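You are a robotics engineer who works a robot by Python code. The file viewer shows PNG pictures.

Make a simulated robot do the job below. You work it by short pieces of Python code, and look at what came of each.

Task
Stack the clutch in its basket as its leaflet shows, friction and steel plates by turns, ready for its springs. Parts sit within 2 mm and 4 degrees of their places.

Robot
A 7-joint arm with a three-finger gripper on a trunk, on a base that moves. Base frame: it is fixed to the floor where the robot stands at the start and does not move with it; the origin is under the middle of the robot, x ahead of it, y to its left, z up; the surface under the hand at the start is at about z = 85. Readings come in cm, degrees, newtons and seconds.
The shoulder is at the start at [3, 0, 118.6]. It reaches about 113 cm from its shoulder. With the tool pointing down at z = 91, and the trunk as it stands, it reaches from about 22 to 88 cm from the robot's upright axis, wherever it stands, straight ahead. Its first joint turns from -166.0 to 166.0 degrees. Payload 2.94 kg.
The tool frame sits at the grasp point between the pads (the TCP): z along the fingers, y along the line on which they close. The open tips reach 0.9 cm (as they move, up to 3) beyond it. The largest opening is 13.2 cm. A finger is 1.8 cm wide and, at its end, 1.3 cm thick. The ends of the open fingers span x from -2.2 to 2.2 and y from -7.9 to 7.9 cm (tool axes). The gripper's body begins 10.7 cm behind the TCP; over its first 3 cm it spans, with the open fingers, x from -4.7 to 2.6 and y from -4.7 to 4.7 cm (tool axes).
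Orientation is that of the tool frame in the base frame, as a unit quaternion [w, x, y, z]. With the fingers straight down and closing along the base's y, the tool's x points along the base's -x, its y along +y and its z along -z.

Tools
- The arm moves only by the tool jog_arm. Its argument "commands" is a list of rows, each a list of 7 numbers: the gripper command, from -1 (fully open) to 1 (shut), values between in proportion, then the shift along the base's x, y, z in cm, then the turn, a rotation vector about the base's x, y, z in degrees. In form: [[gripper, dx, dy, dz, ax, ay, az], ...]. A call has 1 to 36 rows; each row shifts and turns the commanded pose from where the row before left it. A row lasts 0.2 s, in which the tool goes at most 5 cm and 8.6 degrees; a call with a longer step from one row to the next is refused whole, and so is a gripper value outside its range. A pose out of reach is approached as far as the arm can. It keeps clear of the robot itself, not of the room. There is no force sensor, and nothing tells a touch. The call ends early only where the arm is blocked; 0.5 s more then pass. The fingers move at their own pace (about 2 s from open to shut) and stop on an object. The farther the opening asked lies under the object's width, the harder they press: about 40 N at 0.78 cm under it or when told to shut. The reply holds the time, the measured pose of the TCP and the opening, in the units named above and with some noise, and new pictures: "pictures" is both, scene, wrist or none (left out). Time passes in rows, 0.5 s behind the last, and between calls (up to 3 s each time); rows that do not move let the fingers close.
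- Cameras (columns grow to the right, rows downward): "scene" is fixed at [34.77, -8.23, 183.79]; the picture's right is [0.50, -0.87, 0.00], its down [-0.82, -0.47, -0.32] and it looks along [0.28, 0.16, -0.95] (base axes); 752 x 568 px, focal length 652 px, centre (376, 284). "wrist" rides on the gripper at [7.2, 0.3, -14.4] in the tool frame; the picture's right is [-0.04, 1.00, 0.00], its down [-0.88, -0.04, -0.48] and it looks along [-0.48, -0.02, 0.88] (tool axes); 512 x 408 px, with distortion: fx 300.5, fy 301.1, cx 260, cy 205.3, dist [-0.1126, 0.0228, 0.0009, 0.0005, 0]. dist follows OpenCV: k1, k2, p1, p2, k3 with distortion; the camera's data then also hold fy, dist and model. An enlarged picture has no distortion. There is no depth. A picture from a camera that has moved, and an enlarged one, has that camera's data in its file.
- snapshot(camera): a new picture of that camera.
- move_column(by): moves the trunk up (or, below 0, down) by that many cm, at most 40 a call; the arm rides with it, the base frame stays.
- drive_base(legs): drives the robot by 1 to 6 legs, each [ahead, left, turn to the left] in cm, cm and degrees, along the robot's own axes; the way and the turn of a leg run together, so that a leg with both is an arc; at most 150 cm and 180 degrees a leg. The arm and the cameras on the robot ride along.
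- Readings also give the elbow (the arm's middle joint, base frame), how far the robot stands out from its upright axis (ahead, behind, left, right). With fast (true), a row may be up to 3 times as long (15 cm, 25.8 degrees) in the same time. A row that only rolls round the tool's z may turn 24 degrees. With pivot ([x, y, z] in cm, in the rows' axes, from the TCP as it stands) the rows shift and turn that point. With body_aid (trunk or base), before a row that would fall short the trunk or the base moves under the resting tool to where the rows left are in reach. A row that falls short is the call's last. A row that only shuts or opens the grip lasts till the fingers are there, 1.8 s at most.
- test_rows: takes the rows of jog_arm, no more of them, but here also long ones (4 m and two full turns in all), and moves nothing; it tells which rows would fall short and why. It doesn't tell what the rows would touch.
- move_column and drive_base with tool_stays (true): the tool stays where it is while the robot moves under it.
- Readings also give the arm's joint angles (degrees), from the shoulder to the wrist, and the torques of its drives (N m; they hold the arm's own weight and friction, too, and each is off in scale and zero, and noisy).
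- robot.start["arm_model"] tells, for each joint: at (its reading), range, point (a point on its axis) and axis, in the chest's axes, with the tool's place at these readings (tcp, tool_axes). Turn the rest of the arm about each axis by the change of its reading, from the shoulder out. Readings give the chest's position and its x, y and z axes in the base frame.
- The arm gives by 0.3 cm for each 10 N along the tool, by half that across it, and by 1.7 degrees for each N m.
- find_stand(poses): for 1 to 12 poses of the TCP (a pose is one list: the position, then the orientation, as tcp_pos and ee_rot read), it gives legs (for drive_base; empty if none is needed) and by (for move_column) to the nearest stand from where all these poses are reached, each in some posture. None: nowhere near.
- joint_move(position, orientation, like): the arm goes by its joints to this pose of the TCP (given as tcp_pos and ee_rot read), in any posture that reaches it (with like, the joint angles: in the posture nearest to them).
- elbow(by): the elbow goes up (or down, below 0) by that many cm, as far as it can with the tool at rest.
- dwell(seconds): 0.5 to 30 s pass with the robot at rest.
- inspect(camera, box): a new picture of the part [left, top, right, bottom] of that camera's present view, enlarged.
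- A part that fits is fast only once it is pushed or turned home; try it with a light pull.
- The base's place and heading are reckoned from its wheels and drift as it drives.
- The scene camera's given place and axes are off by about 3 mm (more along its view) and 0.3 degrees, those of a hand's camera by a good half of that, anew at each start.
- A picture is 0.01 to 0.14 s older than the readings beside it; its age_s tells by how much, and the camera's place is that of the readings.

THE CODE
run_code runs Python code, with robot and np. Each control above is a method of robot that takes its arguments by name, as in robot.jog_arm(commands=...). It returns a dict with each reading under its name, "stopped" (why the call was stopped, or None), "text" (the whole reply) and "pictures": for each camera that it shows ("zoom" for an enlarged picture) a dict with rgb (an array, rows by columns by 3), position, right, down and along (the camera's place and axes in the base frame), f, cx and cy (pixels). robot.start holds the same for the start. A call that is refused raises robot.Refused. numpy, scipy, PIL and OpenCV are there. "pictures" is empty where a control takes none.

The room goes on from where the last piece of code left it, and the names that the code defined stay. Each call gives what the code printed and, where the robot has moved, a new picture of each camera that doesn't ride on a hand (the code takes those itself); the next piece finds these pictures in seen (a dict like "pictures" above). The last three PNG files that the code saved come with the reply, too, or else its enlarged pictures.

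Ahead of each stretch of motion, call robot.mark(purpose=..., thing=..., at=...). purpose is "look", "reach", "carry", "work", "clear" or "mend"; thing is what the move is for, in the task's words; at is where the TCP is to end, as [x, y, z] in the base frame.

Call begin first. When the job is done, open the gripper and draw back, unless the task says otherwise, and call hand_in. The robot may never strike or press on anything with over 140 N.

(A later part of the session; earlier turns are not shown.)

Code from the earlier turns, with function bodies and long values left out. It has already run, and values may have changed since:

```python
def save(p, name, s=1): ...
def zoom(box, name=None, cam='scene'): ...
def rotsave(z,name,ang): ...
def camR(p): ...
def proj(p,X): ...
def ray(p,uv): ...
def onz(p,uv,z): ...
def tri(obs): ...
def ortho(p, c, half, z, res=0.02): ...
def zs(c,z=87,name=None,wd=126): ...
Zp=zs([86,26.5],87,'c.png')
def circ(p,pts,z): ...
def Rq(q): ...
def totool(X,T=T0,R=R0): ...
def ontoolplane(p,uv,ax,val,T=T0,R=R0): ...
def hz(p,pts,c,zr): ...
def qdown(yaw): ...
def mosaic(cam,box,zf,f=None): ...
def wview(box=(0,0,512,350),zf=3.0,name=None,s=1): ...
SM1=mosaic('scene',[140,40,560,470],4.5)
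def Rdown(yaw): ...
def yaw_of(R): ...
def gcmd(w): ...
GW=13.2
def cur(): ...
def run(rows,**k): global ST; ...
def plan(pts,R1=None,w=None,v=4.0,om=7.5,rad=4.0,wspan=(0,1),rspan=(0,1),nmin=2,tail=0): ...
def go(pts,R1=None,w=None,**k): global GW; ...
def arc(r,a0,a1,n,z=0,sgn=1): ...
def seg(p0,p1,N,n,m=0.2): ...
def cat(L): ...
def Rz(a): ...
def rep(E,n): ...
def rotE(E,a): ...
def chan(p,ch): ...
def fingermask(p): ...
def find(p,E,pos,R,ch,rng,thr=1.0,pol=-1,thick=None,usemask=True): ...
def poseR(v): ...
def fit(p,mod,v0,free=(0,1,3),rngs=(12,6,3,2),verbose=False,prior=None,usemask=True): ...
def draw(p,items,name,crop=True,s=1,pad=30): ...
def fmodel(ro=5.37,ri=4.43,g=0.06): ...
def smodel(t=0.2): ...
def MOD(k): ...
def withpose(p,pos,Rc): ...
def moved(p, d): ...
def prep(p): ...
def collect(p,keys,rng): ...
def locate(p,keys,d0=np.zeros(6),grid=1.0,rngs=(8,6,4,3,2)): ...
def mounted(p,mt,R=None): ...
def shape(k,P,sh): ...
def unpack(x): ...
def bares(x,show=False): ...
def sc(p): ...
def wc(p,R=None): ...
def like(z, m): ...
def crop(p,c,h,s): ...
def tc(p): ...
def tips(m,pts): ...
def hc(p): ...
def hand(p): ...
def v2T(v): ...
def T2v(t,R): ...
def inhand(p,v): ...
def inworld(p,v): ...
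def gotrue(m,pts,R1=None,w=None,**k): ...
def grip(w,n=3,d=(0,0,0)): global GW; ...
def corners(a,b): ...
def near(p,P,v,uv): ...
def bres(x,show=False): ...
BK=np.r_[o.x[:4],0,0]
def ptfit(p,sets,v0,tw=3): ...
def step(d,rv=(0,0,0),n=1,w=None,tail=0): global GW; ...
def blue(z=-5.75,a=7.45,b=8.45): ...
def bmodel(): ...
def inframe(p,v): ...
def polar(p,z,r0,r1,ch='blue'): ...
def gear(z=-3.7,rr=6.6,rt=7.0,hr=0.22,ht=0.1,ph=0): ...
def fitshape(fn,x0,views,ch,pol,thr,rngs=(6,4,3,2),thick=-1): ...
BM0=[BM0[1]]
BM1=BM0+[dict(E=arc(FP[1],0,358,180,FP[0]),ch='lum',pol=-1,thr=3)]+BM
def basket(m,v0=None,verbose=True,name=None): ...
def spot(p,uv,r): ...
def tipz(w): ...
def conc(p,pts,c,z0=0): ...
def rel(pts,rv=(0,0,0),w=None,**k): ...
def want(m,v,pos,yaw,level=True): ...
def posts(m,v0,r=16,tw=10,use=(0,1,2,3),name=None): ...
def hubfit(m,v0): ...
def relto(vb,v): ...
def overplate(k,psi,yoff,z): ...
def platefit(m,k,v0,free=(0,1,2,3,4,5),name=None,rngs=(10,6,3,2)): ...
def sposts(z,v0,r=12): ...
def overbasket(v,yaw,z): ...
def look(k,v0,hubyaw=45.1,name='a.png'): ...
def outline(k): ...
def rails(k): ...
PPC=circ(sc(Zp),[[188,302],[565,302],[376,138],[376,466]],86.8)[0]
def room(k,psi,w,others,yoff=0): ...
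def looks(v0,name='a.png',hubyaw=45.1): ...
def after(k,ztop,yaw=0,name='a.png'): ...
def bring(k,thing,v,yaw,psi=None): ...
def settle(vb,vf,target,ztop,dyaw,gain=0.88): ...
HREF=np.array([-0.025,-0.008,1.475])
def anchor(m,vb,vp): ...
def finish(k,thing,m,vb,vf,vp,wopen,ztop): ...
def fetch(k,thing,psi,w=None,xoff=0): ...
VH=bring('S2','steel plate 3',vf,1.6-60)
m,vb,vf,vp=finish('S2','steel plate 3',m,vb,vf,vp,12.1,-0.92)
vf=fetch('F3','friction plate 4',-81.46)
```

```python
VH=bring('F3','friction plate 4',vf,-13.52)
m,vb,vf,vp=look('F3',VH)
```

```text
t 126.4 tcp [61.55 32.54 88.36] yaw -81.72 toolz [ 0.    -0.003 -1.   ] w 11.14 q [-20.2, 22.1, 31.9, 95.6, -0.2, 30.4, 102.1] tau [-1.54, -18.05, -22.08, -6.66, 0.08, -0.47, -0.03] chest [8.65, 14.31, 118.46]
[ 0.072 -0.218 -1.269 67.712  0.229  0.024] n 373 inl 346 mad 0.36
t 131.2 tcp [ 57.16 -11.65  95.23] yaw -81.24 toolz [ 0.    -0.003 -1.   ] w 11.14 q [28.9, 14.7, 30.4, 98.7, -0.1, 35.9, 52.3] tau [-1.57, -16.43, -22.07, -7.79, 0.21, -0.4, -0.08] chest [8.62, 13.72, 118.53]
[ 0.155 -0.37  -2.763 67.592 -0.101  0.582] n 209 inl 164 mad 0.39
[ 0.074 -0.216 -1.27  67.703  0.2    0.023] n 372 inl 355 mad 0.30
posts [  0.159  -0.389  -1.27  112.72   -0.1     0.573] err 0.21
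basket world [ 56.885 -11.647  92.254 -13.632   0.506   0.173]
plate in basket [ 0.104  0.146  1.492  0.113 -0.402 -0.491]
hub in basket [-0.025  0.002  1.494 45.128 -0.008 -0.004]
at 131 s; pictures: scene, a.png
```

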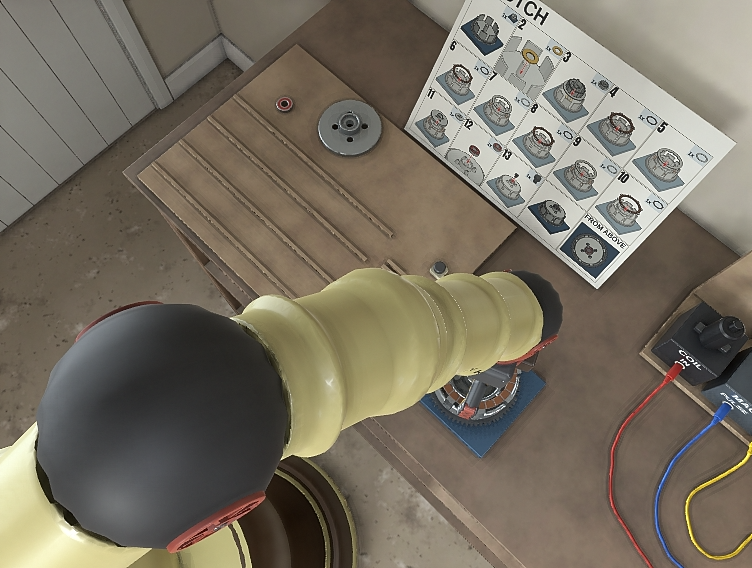

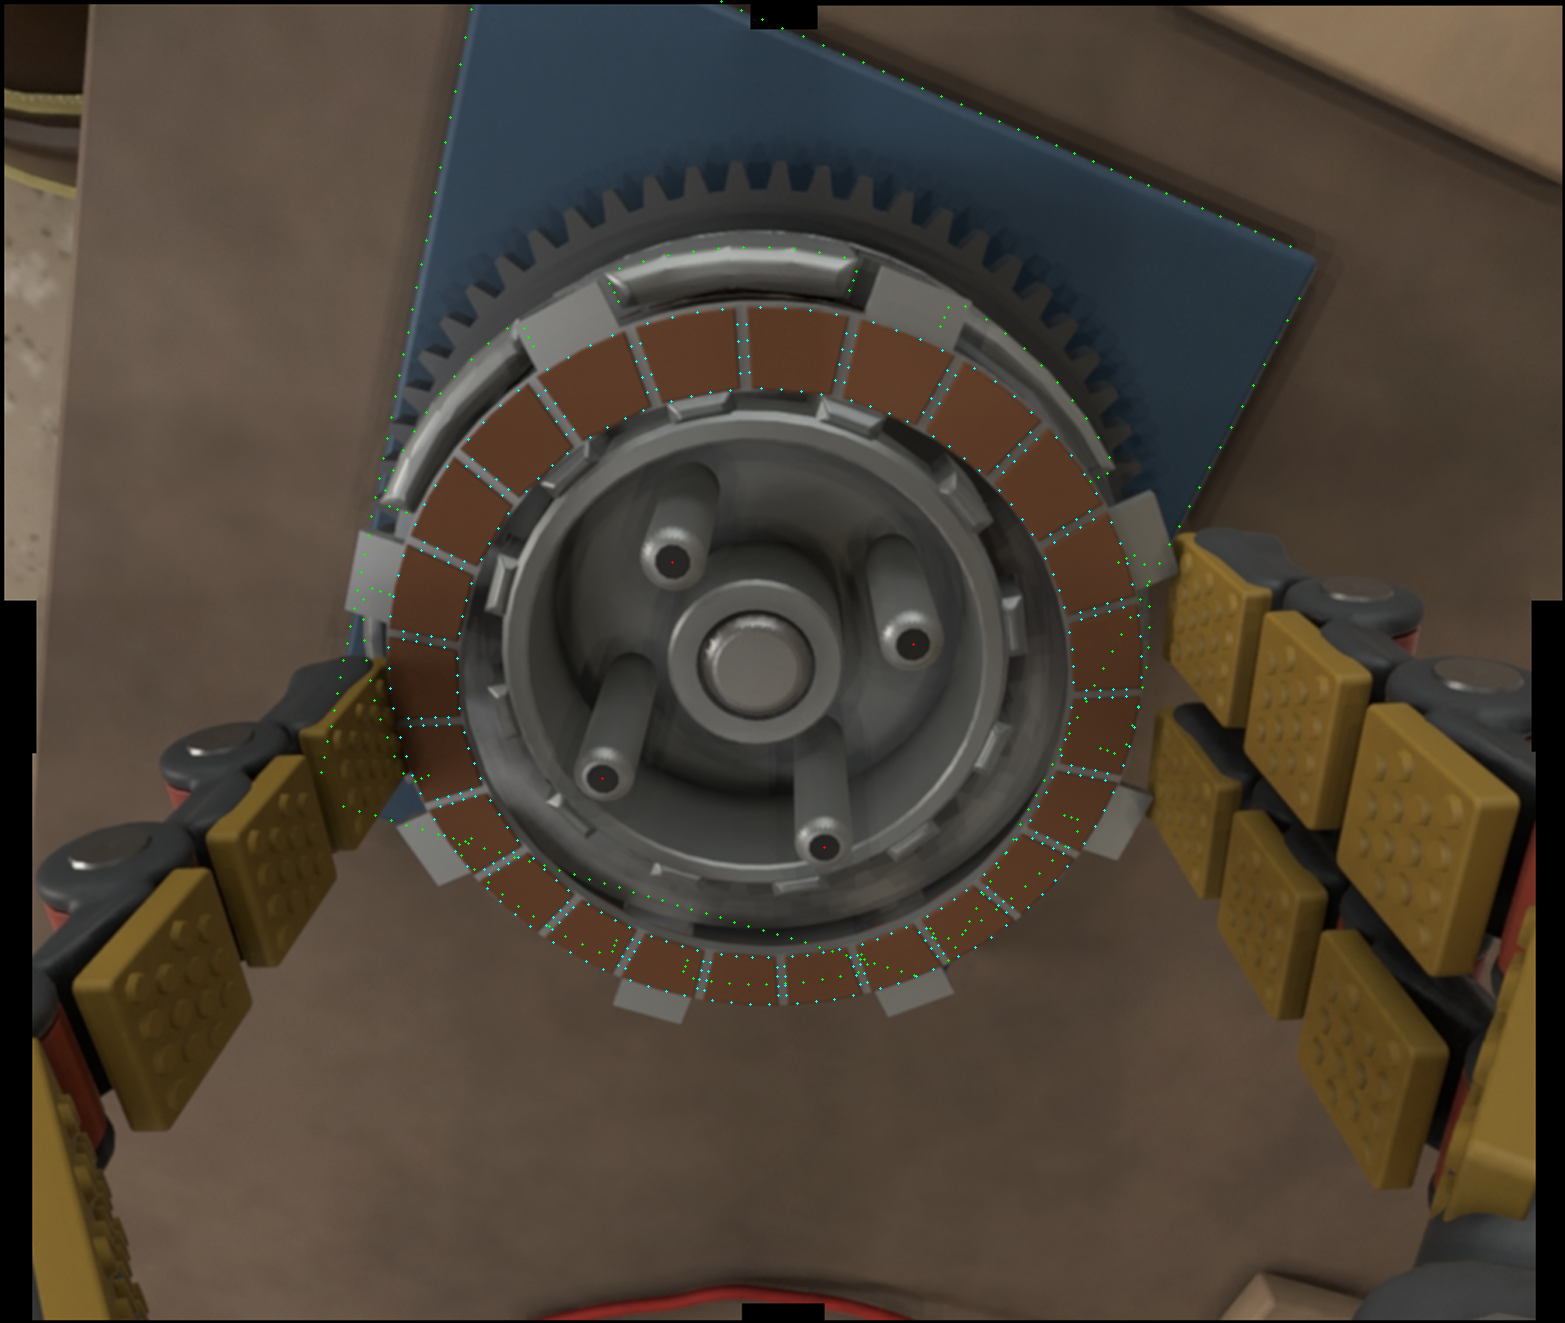

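```python
m,vb,vf,vp=finish('F3','friction plate 4',m,vb,vf,vp,11.7,-0.55)
```

```text
posts [  0.163  -0.39   -1.281 112.719  -0.128   0.373] err 0.13
anchored [ 0.102  0.141  1.485  0.098 -0.202 -0.439]
step [-0.126 -0.097 -0.74 ] 0
t 131.9 tcp [ 57.19 -11.64  94.32] yaw -81.24 toolz [ 0.    -0.003 -1.   ] w 11.14 q [29.1, 15.3, 30.8, 98.5, 0.0, 35.1, 52.1] tau [-1.56, -16.66, -21.83, -7.52, 0.17, -0.46, -0.05] chest [8.63, 13.71, 118.52]
[ 0.071 -0.256 -1.912 67.578 -0.15   0.439] n 254 inl 200 mad 0.45
[ 0.074 -0.216 -1.269 67.719  0.245  0.06 ] n 372 inl 357 mad 0.32
posts [  0.071  -0.287  -0.435 112.68   -0.148   0.429] err 0.21
basket world [ 56.827 -11.778  92.375 -13.55    0.276   0.198]
plate in basket [ 0.035  0.016  0.643  0.143 -0.199 -0.51 ]
hub in basket [-0.036 -0.003  1.477 45.102 -0.008 -0.005]
posts [  0.071  -0.287  -0.434 112.686  -0.118   0.449] err 0.22
anchored [ 0.046  0.011  0.64   0.139 -0.229 -0.489]
t 133.1 tcp [ 57.04 -11.58  94.46] yaw -81.24 toolz [ 0.  0. -1.] w 11.69 q [29.1, 15.2, 30.8, 98.6, 0.0, 35.1, 52.0] tau [-1.95, -16.38, -21.89, -7.74, 0.12, -0.34, -0.05] chest [8.62, 13.72, 118.52]
[ 0.11  -0.184 -1.963 67.561 -0.063  0.384] n 257 inl 213 mad 0.43
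posts [  0.118  -0.204  -0.479 112.719  -0.061   0.373] err 0.22
hub in basket [-0.02  -0.007  1.484 45.157 -0.009 -0.006]
[ 0.062 -0.208 -2.516 67.181 -0.042 -0.138] n 384 inl 359 mad 0.37
in basket [-0.038  0.032 -0.554 -0.38  -0.474 -0.218]
released
at 133 s; pictures: scene, a.png
```

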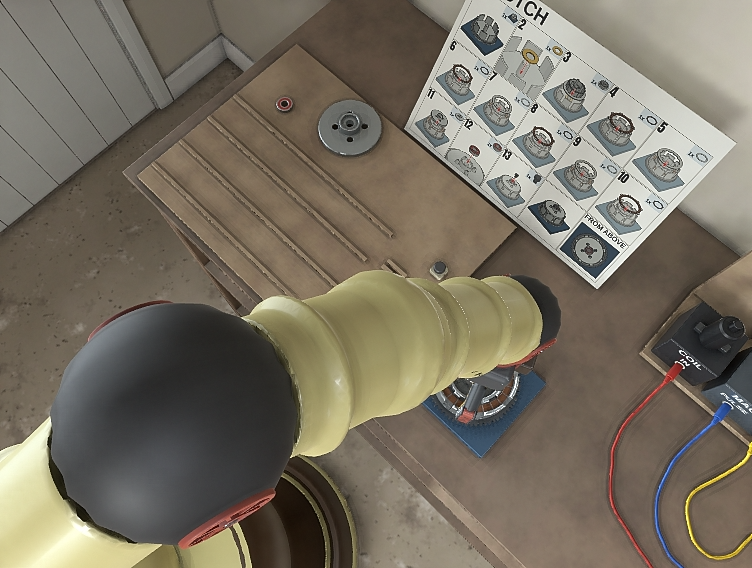

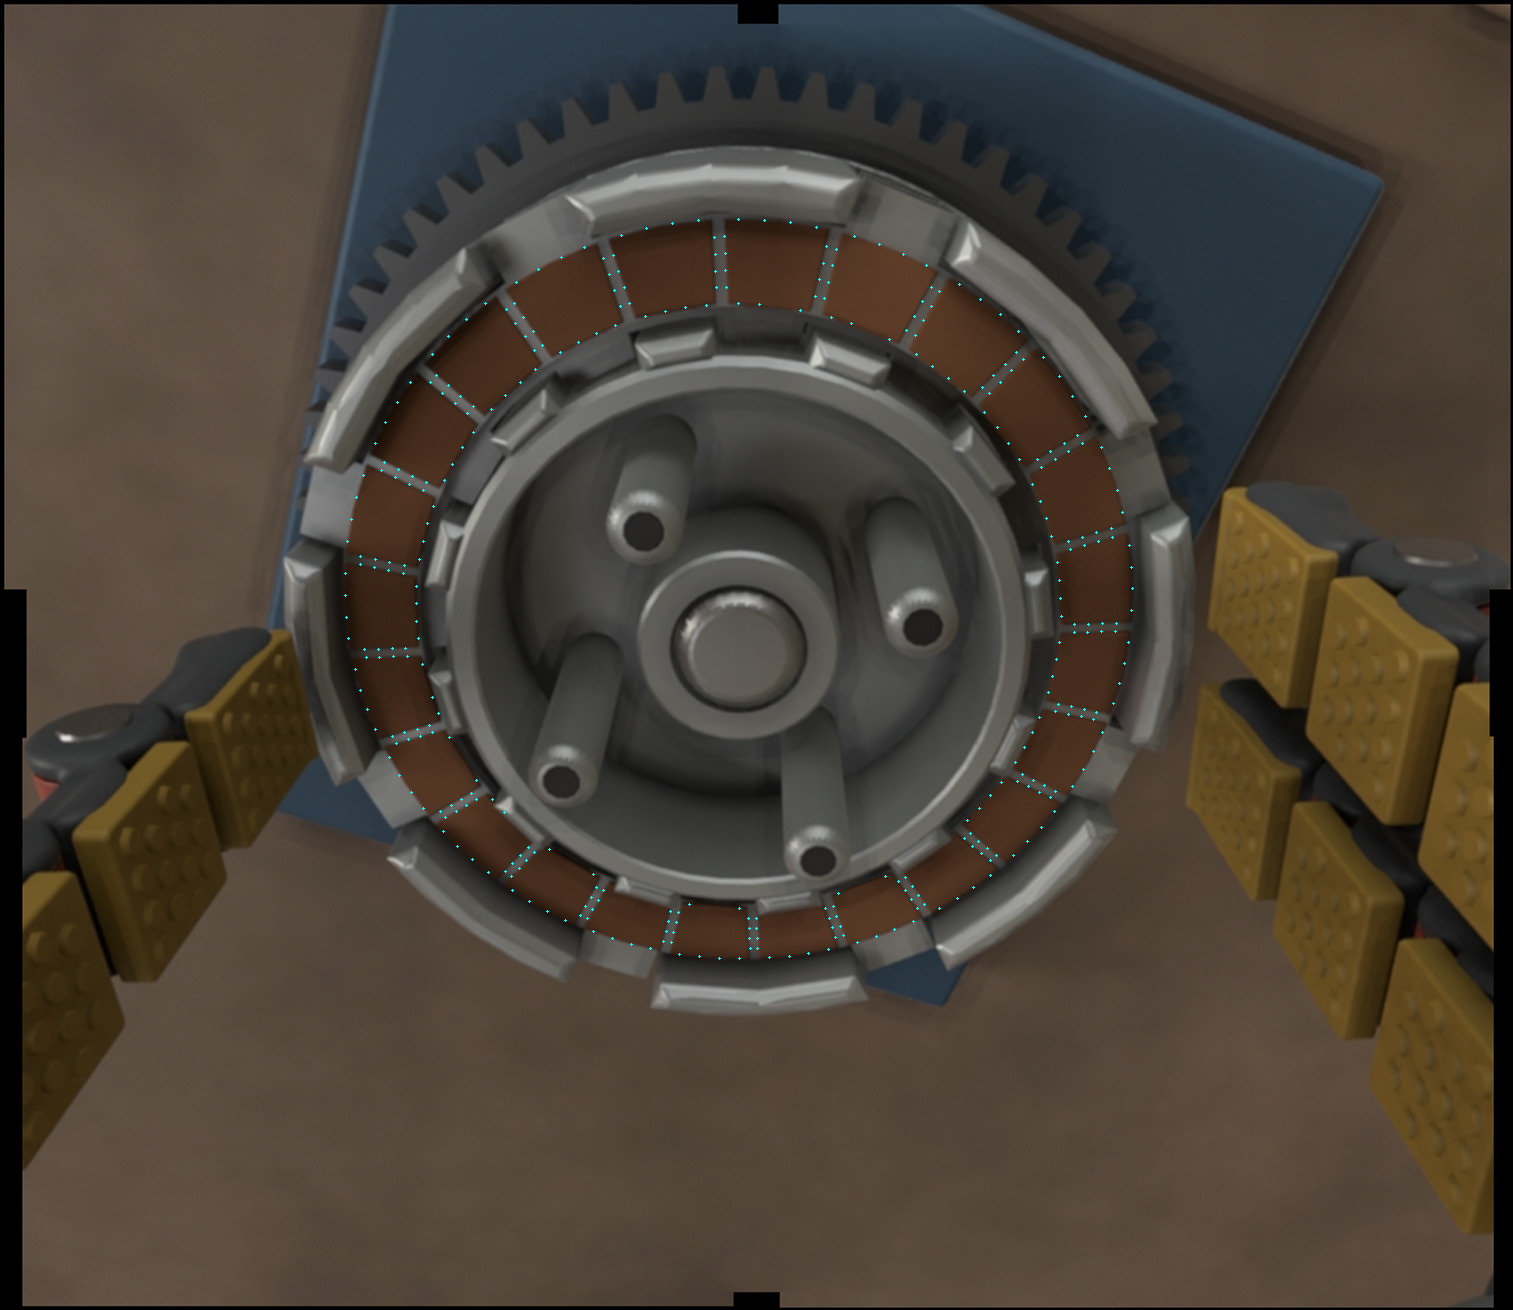

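```python
p1=np.r_[PPC,91.2]
robot.mark(purpose='reach',thing='pressure plate',at=[p1[0],p1[1],88.1])
T,_=cur();u=(p1-T)*[1,1,0];u/=np.linalg.norm(u)
go([[T[0],T[1],97.6],[p1[0]-3*u[0],p1[1]-3*u[1],96],p1],Rdown(-76),rad=3,rspan=(0.1,0.95))
MP=wview([110,60,410,320],4,'a.png')
Z=zs([57,-11.7],92,'b.png',126);HY=sposts(Z,np.r_[BK[:2],BK[2]+1.54,31.5,0,0])
```

```text
t 137.3 tcp [85.24 26.14 90.97] yaw -76.03 toolz [ 0.003 -0.002 -1.   ] w 11.69 q [-9.4, 47.3, 18.1, 60.7, -0.2, 53.5, 85.4] tau [-1.58, -25.85, -26.94, -10.59, 0.13, -0.44, -0.03] chest [8.83, 14.2, 118.46]
scene posts [ 56.893 -11.721  31.659] 0.18
at 137 s; pictures: scene, a.png, b.png
```

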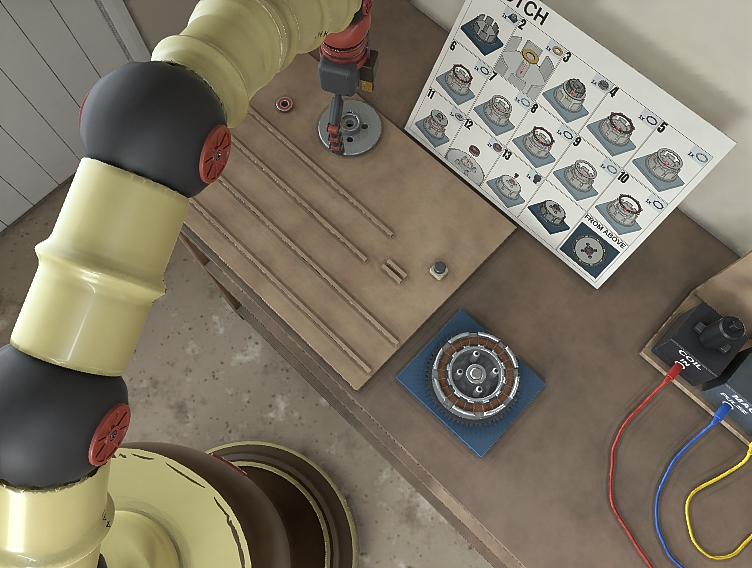

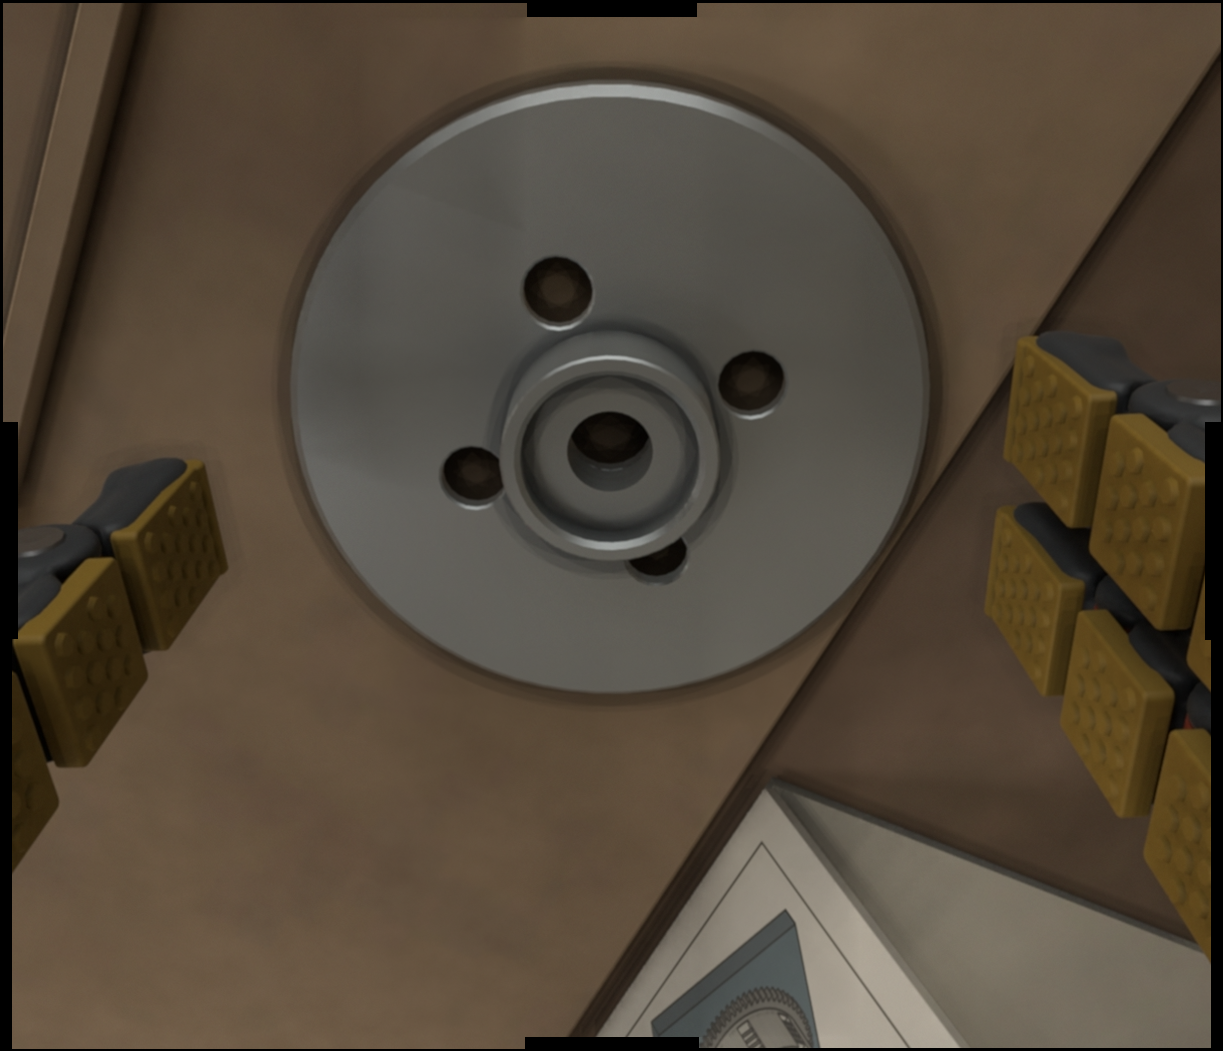

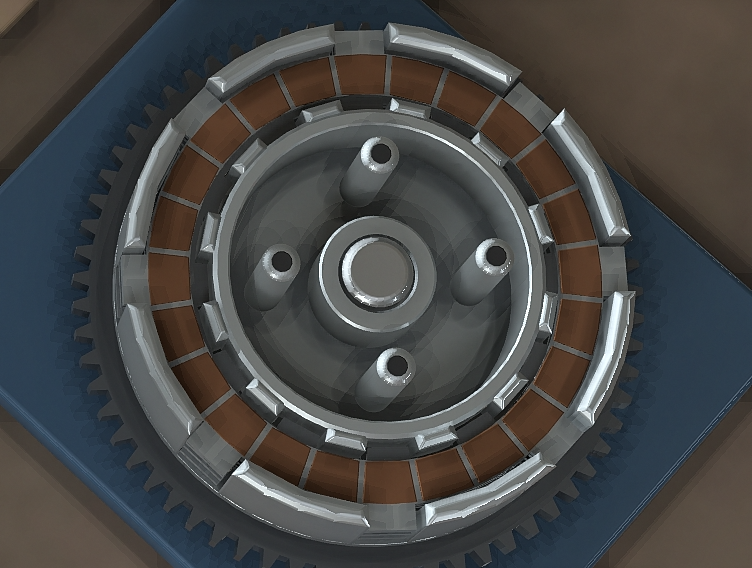

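```python
def holes(r=0.55,R=2.5): 
    P,T_,N=arc(r,0,345,24,sgn=-1);return rep((P+[R,0,0],T_,N),4)
PM=[dict(E=holes(),ch='lum',pol=-1,thr=4,thick=-1),dict(E=arc(5.4,0,357,120,z=-0.15),ch='gray',thr=1.0,thick=-1)]
HP=hc(MP);v0=inhand(MP,np.r_[PPC,86.9,31,0,0])
vq,E=fit(HP,PM[1:],v0,free=(0,1,2),rngs=(16,8,4),verbose=True)
vq,E=fit(HP,PM,vq,free=(0,1,2,3),rngs=(6,3,2),verbose=True);print(inworld(MP,vq))
Zp1=sc(SM1);prep(Zp1)
vs_,E2=fit(Zp1,PM,np.r_[PPC,86.9,31,0,0],free=(0,1,2,3),rngs=(6,3,2),verbose=True)
Q=inframe(HP,vq)
print('holes',fitshape(holes,[.55,2.5],[Q],'lum',-1,4,rngs=(3,2)))
print('boss outer',conc(Q,[[500,455],[719,453],[610,560]],[0,0],1.3))
print('boss top inner',conc(Q,[[610,372],[517,455],[703,455],[610,550]],[0,0],1.3))
print('pocket wall top',conc(Q,[[610,375],[522,455],[698,455],[610,541]],[0,0],1.3))
print('centre hole',conc(Q,[[610,411],[567,452],[653,452],[610,491]],[0,0],.7))
print('top face edge',conc(Q,[[610,97],[298,385],[922,385]],[0,0],0))
QS=inframe(sc(Zp),inworld(MP,vq));print('scene boss',conc(inframe(sc(Zp),vs_),[[312,269],[436,269],[374,216],[374,323]],[0,0],1.3),'bottom edge',conc(inframe(sc(Zp),vs_),[[376,479],[250,438],[500,438]],[0,0],-1))
draw(HP,[(E[0],vq,(0,255,0))],'a.png',s=1.5)
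```

```text
[ -0.      0.036  -4.013 106.973  -0.119   0.185] n 94 inl 83 mad 0.28
[ -0.003   0.036  -4.01  106.998  -0.119   0.185] n 130 inl 121 mad 0.23
[85.25  26.116 86.973 31.025  0.     0.   ]
[85.128 26.235 86.905 31.025  0.     0.   ] n 93 inl 89 mad 0.14
[0.552 2.498] [36] mad 0.13
holes [0.552 2.498]
boss outer (array([1.402, 1.737]), array([-0.,  0.,  0.]))
boss top inner (array([1.492, 1.49 ]), array([ 0.021, -0.026, -0.011,  0.016]))
pocket wall top (array([1.344, 1.408]), array([ 0.008, -0.015, -0.   ,  0.007]))
centre hole (array([0.943, 0.695]), array([-0.002, -0.005,  0.009, -0.002]))
top face edge (array([0.055, 5.229]), array([ 0.   , -0.009,  0.009]))
scene boss (array([1.424, 1.744]), array([-0.002,  0.013, -0.005, -0.006])) bottom edge (array([-0.76 ,  5.444]), array([-0.002, -0.003,  0.005]))
at 137 s; pictures: a.png
```

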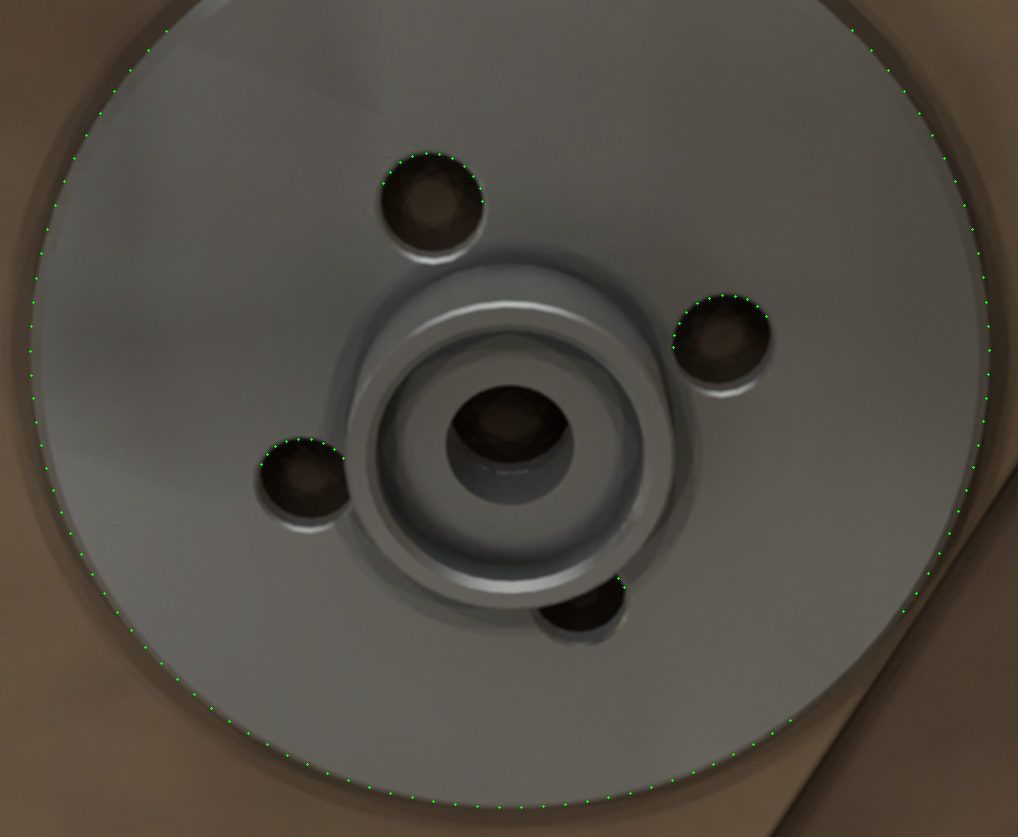

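```python
d,rv=want(MP,vq,[0,-0.02,-1.19],107);print(d,rv)
rel([d],rv,v=1.5)
def ppfit(m,v0,name=None,free=(0,1,2,3),rngs=(8,4,3,2)):
    H=hc(m);v,E=fit(H,PM2,v0,free=free,rngs=rngs,verbose=True)
    if name: draw(H,[(E[0],v,(0,255,0))],name,s=1.3,crop=False)
    return v
PM2=PM+[dict(E=arc(0.695,0,350,36,z=0.943,sgn=-1),ch='lum',pol=-1,thr=4,thick=-1)]
m=wview([100,70,420,330],3.3);vq=ppfit(m,np.r_[0,-0.02,-1.19,107,0,0],'a.png')
```

```text
[ 0.065  0.006 -2.82 ] [ 0.151  0.161 -0.002]
t 138.3 tcp [85.33 26.19 88.19] yaw -75.94 toolz [-0.003  0.002 -1.   ] w 11.69 q [-9.3, 49.7, 18.5, 59.4, 0.3, 52.3, 85.1] tau [-2.12, -25.8, -26.61, -10.7, 0.01, -0.38, 0.02] chest [8.82, 14.2, 118.46]
[  0.08   -0.074  -1.256 106.989   0.      0.   ] n 138 inl 129 mad 0.34
at 138 s; pictures: scene, a.png
```

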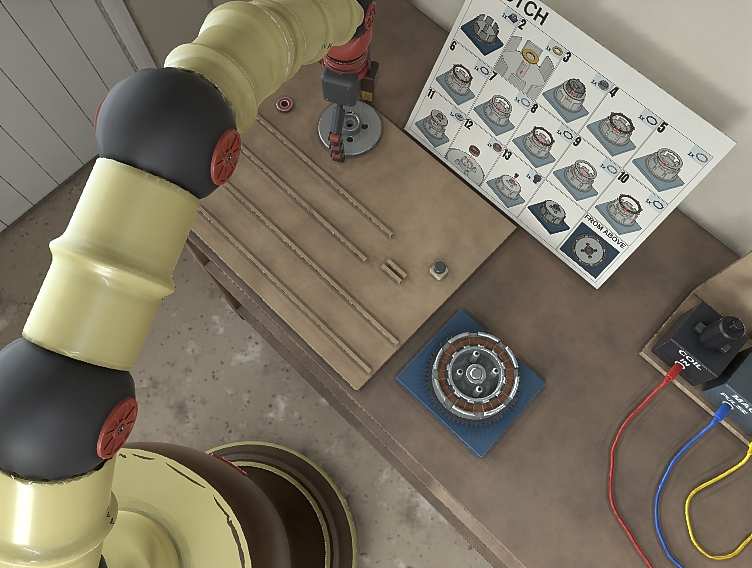

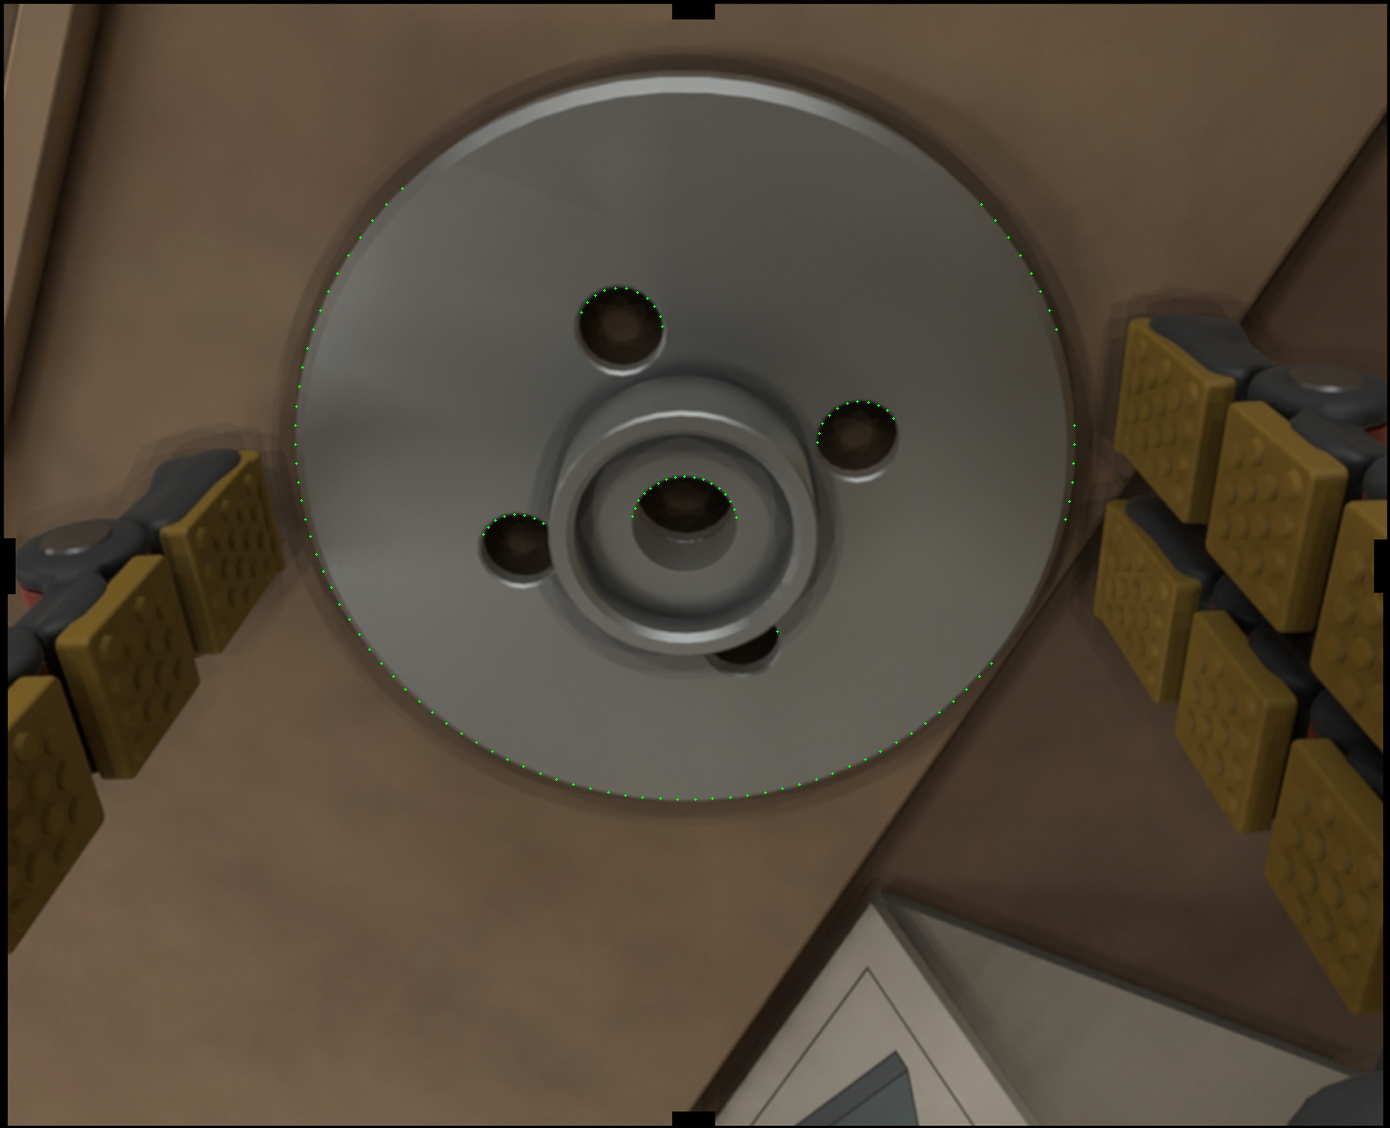

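```python
c=Rz(-76)@[0.05,-0.04,-0.1]
r=grip(10.2,4,tuple(c))
if 10.55<r['gripper_width']<10.9:
    robot.mark(purpose='carry',thing='pressure plate',at=[56.95,-11.7,94.4])
    rel([[0,0,2.0]],v=1.2)
m=wview([100,70,420,330],3.3);vq=ppfit(m,vq,'a.png');vq6=ppfit(m,vq,free=(0,1,2,3,4,5),rngs=(3,2,2))
```

```text
t 139.2 tcp [85.31 26.1  88.21] yaw -75.94 toolz [-0.003  0.002 -1.   ] w 10.76 q [-9.2, 49.6, 18.6, 59.6, 0.3, 52.1, 85.0] tau [-2.0, -25.25, -26.57, -10.26, 0.15, -0.06, -0.06] chest [8.84, 14.21, 118.46]
t 140.2 tcp [85.18 25.95 90.02] yaw -75.94 toolz [-0.004 -0.002 -1.   ] w 10.76 q [-9.2, 48.2, 18.1, 60.0, 0.2, 53.5, 85.1] tau [-1.1, -26.8, -27.44, -10.29, 0.18, -0.43, -0.06] chest [8.85, 14.21, 118.46]
[ -0.033  -0.03   -1.173 106.967   0.      0.   ] n 120 inl 112 mad 0.42
[ -0.038  -0.035  -1.176 106.974   0.405  -0.42 ] n 119 inl 114 mad 0.29
at 140 s; pictures: scene, a.png
```

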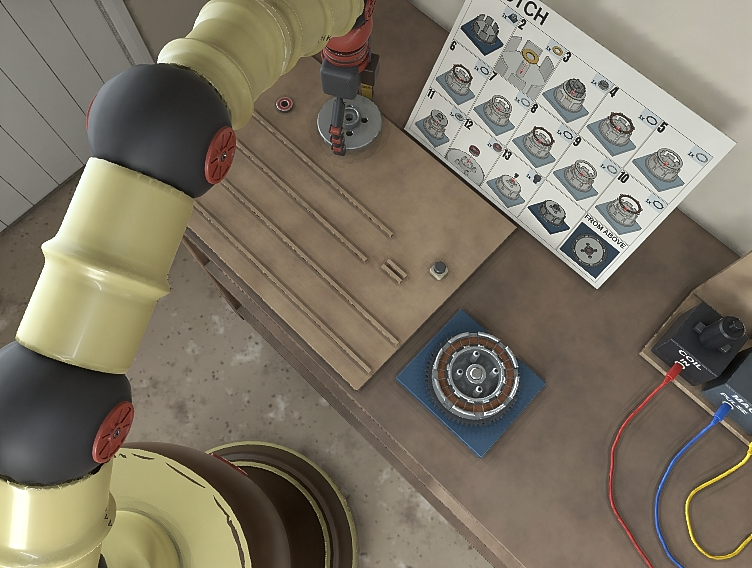

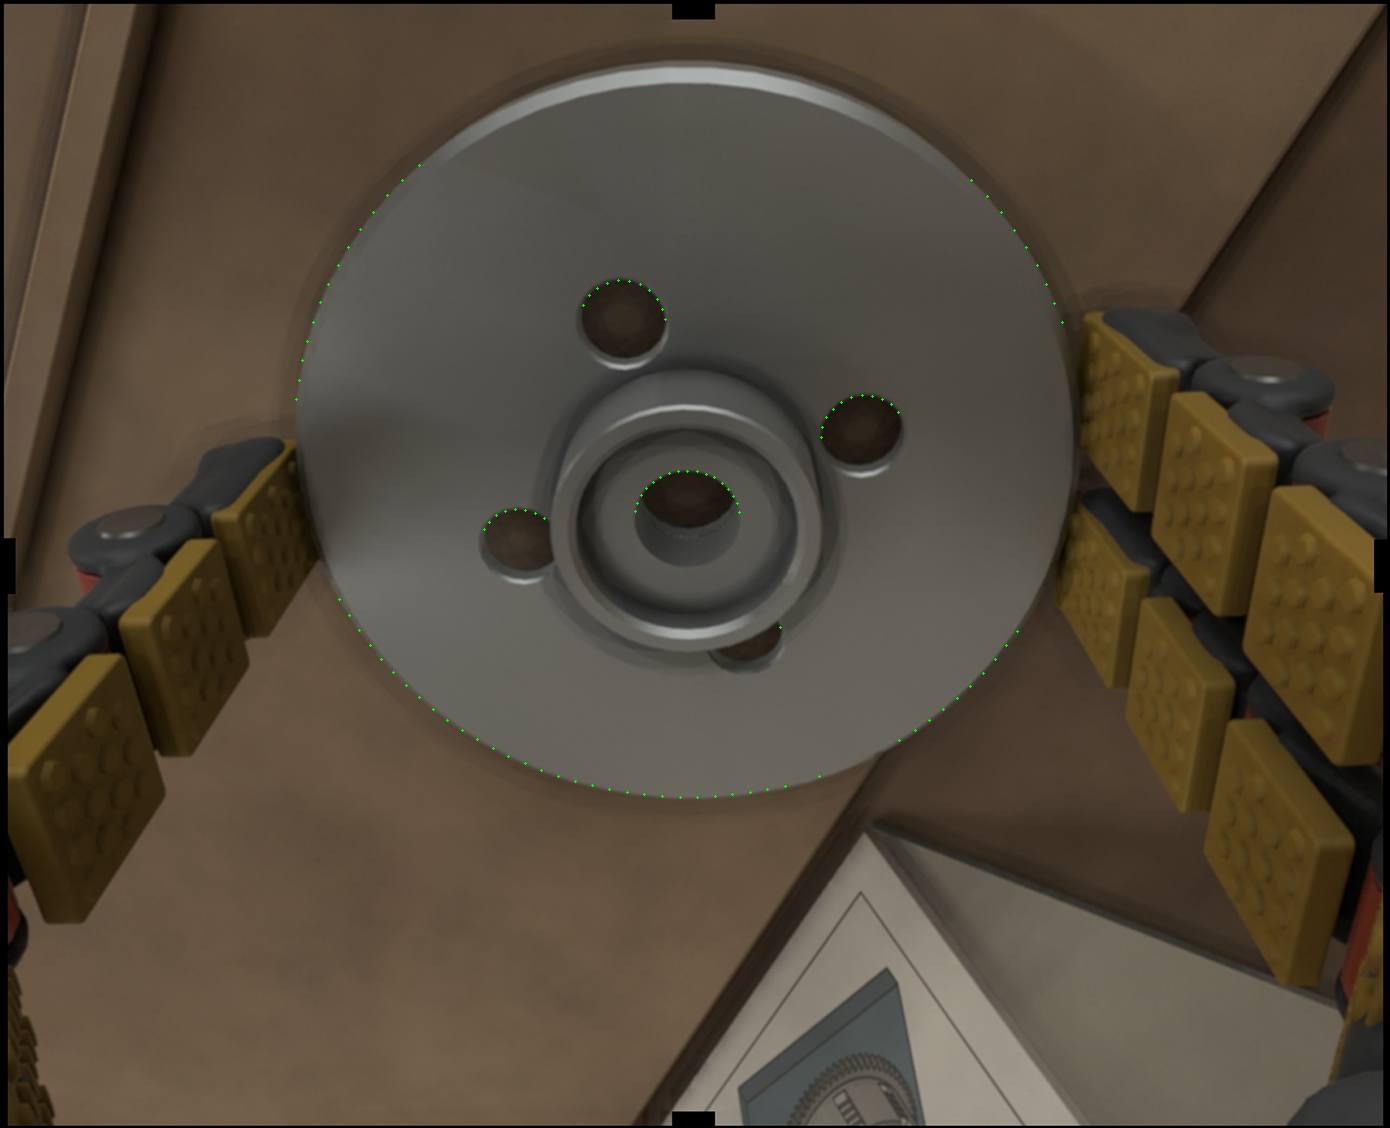

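```python
VQ=vq6.copy()
pb,psi=overbasket(vq,31.62,96.5);T,_=cur()
go([[T[0]-1,T[1]-0.5,98.2],[pb[0],pb[1],98.2],pb],Rdown(psi),v=3.2,rad=4)
def lookp(name='a.png'):
    m=wview([80,20,440,330],3.0);vb=basket(m);H=hc(m)
    md=[dict(E=holes(),ch='lum',pol=0,thr=2,thick=-1),dict(E=arc(5.4,0,357,120,z=-0.15),ch='lum',pol=0,thr=1.0,thick=-1),dict(PM2[2],pol=0,thr=2)]
    v,E=fit(H,md,VQ,free=(0,1,2,3,4,5),rngs=(3,2,2),verbose=True)
    print('basket world',inworld(m,vb));print('plate in basket before',relto(vb,VQ));print('plate in basket now',relto(vb,v))
    t,R=v2T(vb);vp=T2v(t+R@HREF,R@Rz(45.12))
    draw(H,[(BM0[0]['E'][0],vb,(0,255,0)),(BM1[2]['E'][0],vb,(0,255,0)),(E[0],v,(0,255,255)),(holes(.25)[0],vp,(255,0,0))],name,s=1.4,crop=False)
    return m,vb,v
m,vb,vq=lookp()
```

```text
t 145.2 tcp [ 57.07 -11.62  96.64] yaw -75.62 toolz [-0.001  0.008 -1.   ] w 10.76 q [29.2, 12.9, 31.2, 97.8, 0.5, 38.2, 45.8] tau [-2.43, -16.95, -22.2, -8.3, 0.22, -0.39, 0.01] chest [8.54, 13.83, 118.53]
[ 0.115 -0.226 -4.198 61.894 -0.117 -0.026] n 185 inl 164 mad 0.24
[ -0.032  -0.031  -1.187 106.922  -0.004  -0.141] n 125 inl 116 mad 0.28
basket world [ 56.848 -11.69   92.323 -13.504   0.319   0.22 ]
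plate in basket before [ 0.091  0.221  3.022 45.079 -0.102 -0.645]
plate in basket now [ 0.098  0.218  3.012 45.027 -0.048 -0.153]
at 145 s; pictures: scene, a.png
```

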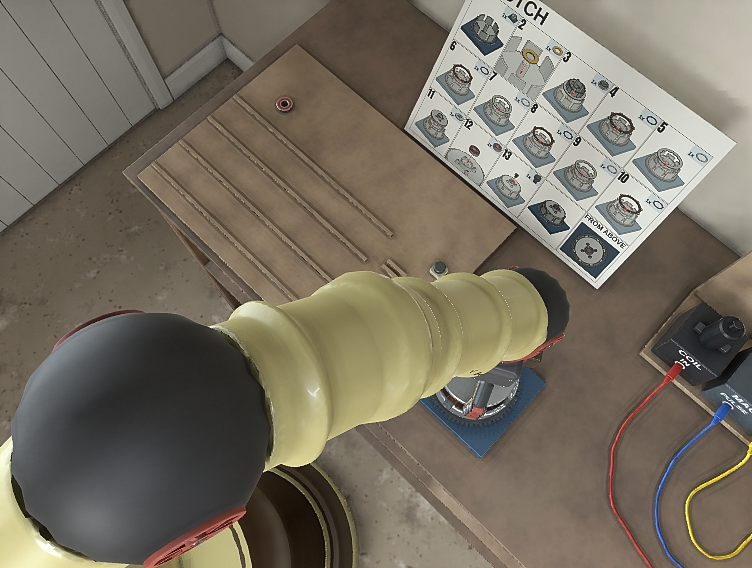

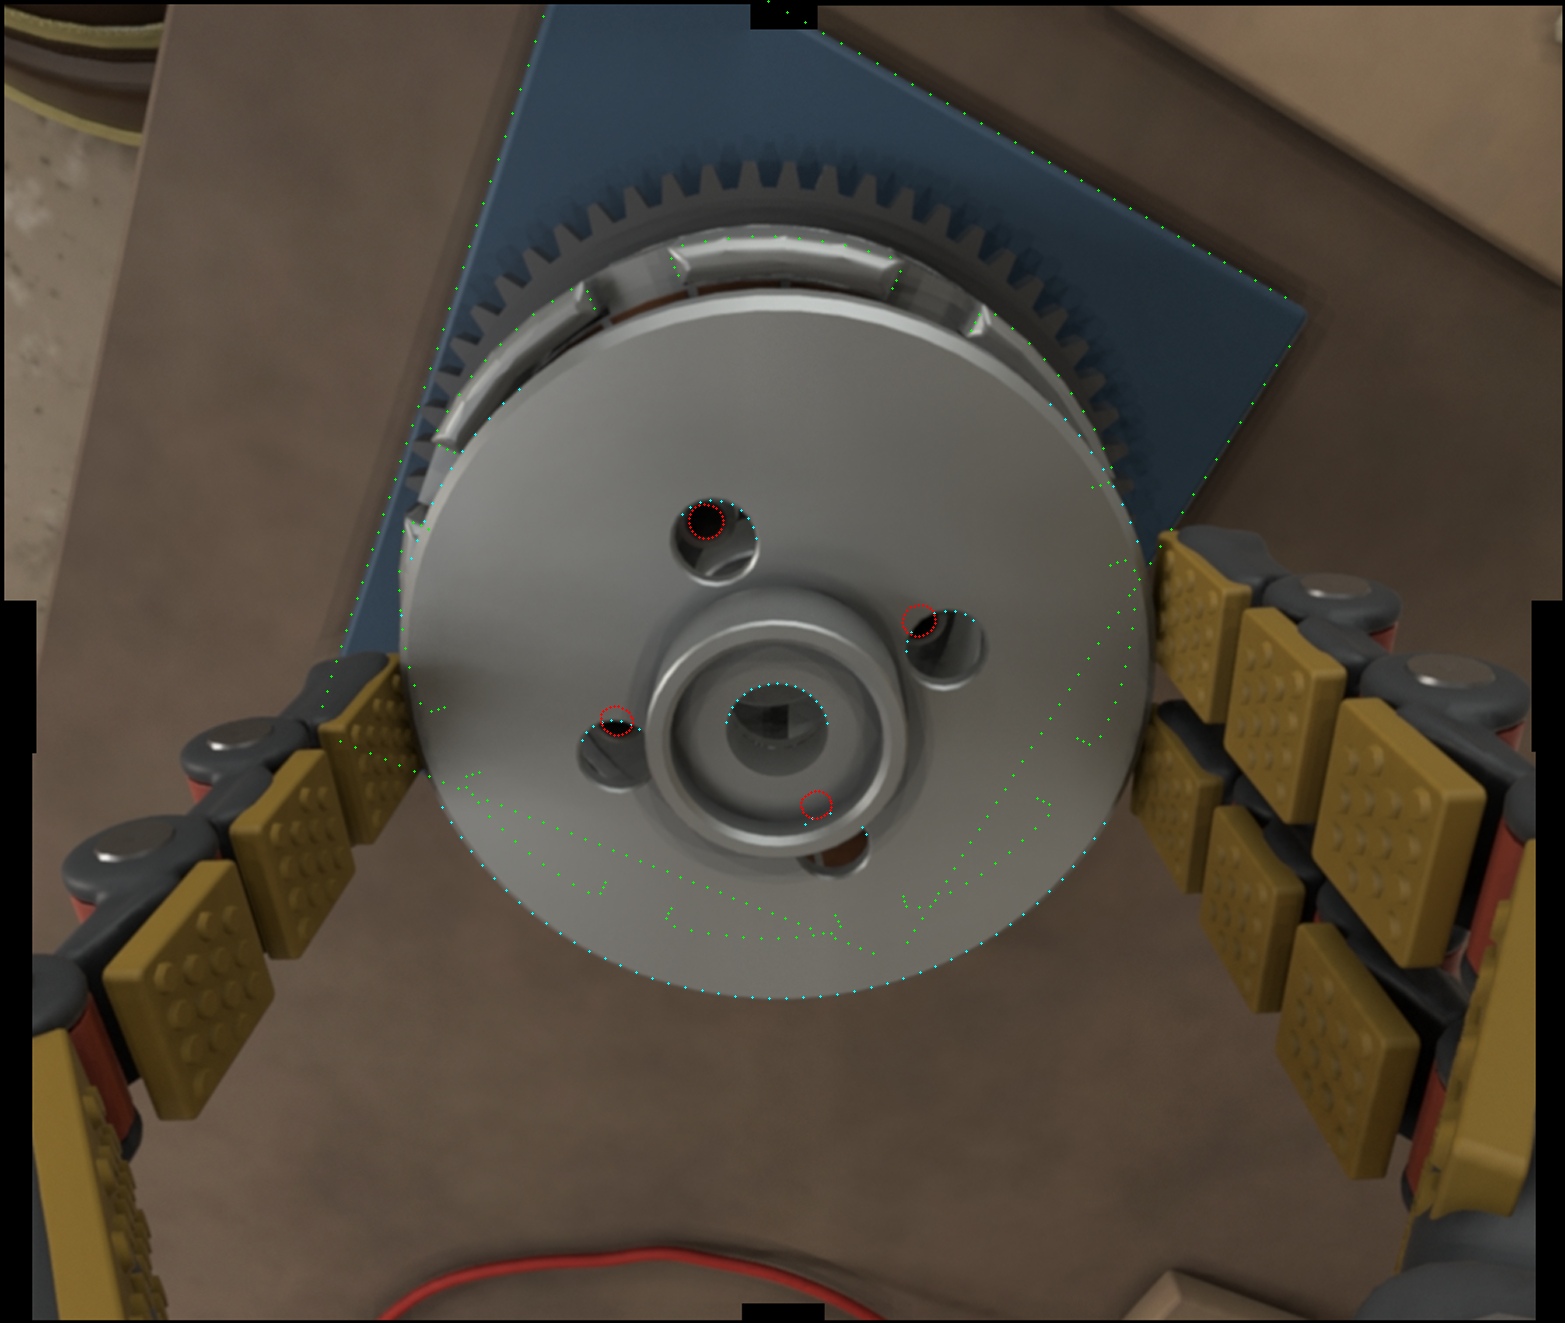

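```python
x=relto(vb,vq);c=Rz(-13.5)@[0.92*(-0.024-x[0]),0.92*(-0.008-x[1]),0];g=gcmd(GW)
run([[g,c[0],c[1],-0.35,0,0,0],[g,0,0,-0.55,0,0,0]])
VQ=vq.copy();m,vb,vq=lookp()
```

```text
t 146.1 tcp [ 57.   -11.78  95.65] yaw -75.62 toolz [-0.001  0.008 -1.   ] w 10.76 q [29.5, 14.4, 29.8, 98.9, 0.5, 36.9, 45.5] tau [-2.24, -16.88, -22.08, -7.97, 0.09, -0.34, -0.02] chest [8.56, 13.81, 118.53]
[-0.002 -0.042 -3.316 61.923 -0.084 -0.098] n 177 inl 155 mad 0.24
[ -0.034  -0.03   -1.183 106.98    0.039  -0.111] n 126 inl 118 mad 0.24
basket world [ 56.763 -11.716  92.409 -13.487   0.293   0.246]
plate in basket before [-0.005  0.028  2.13  44.999 -0.001 -0.091]
plate in basket now [-0.005  0.03   2.133 45.057  0.046 -0.115]
at 146 s; pictures: scene, a.png
```

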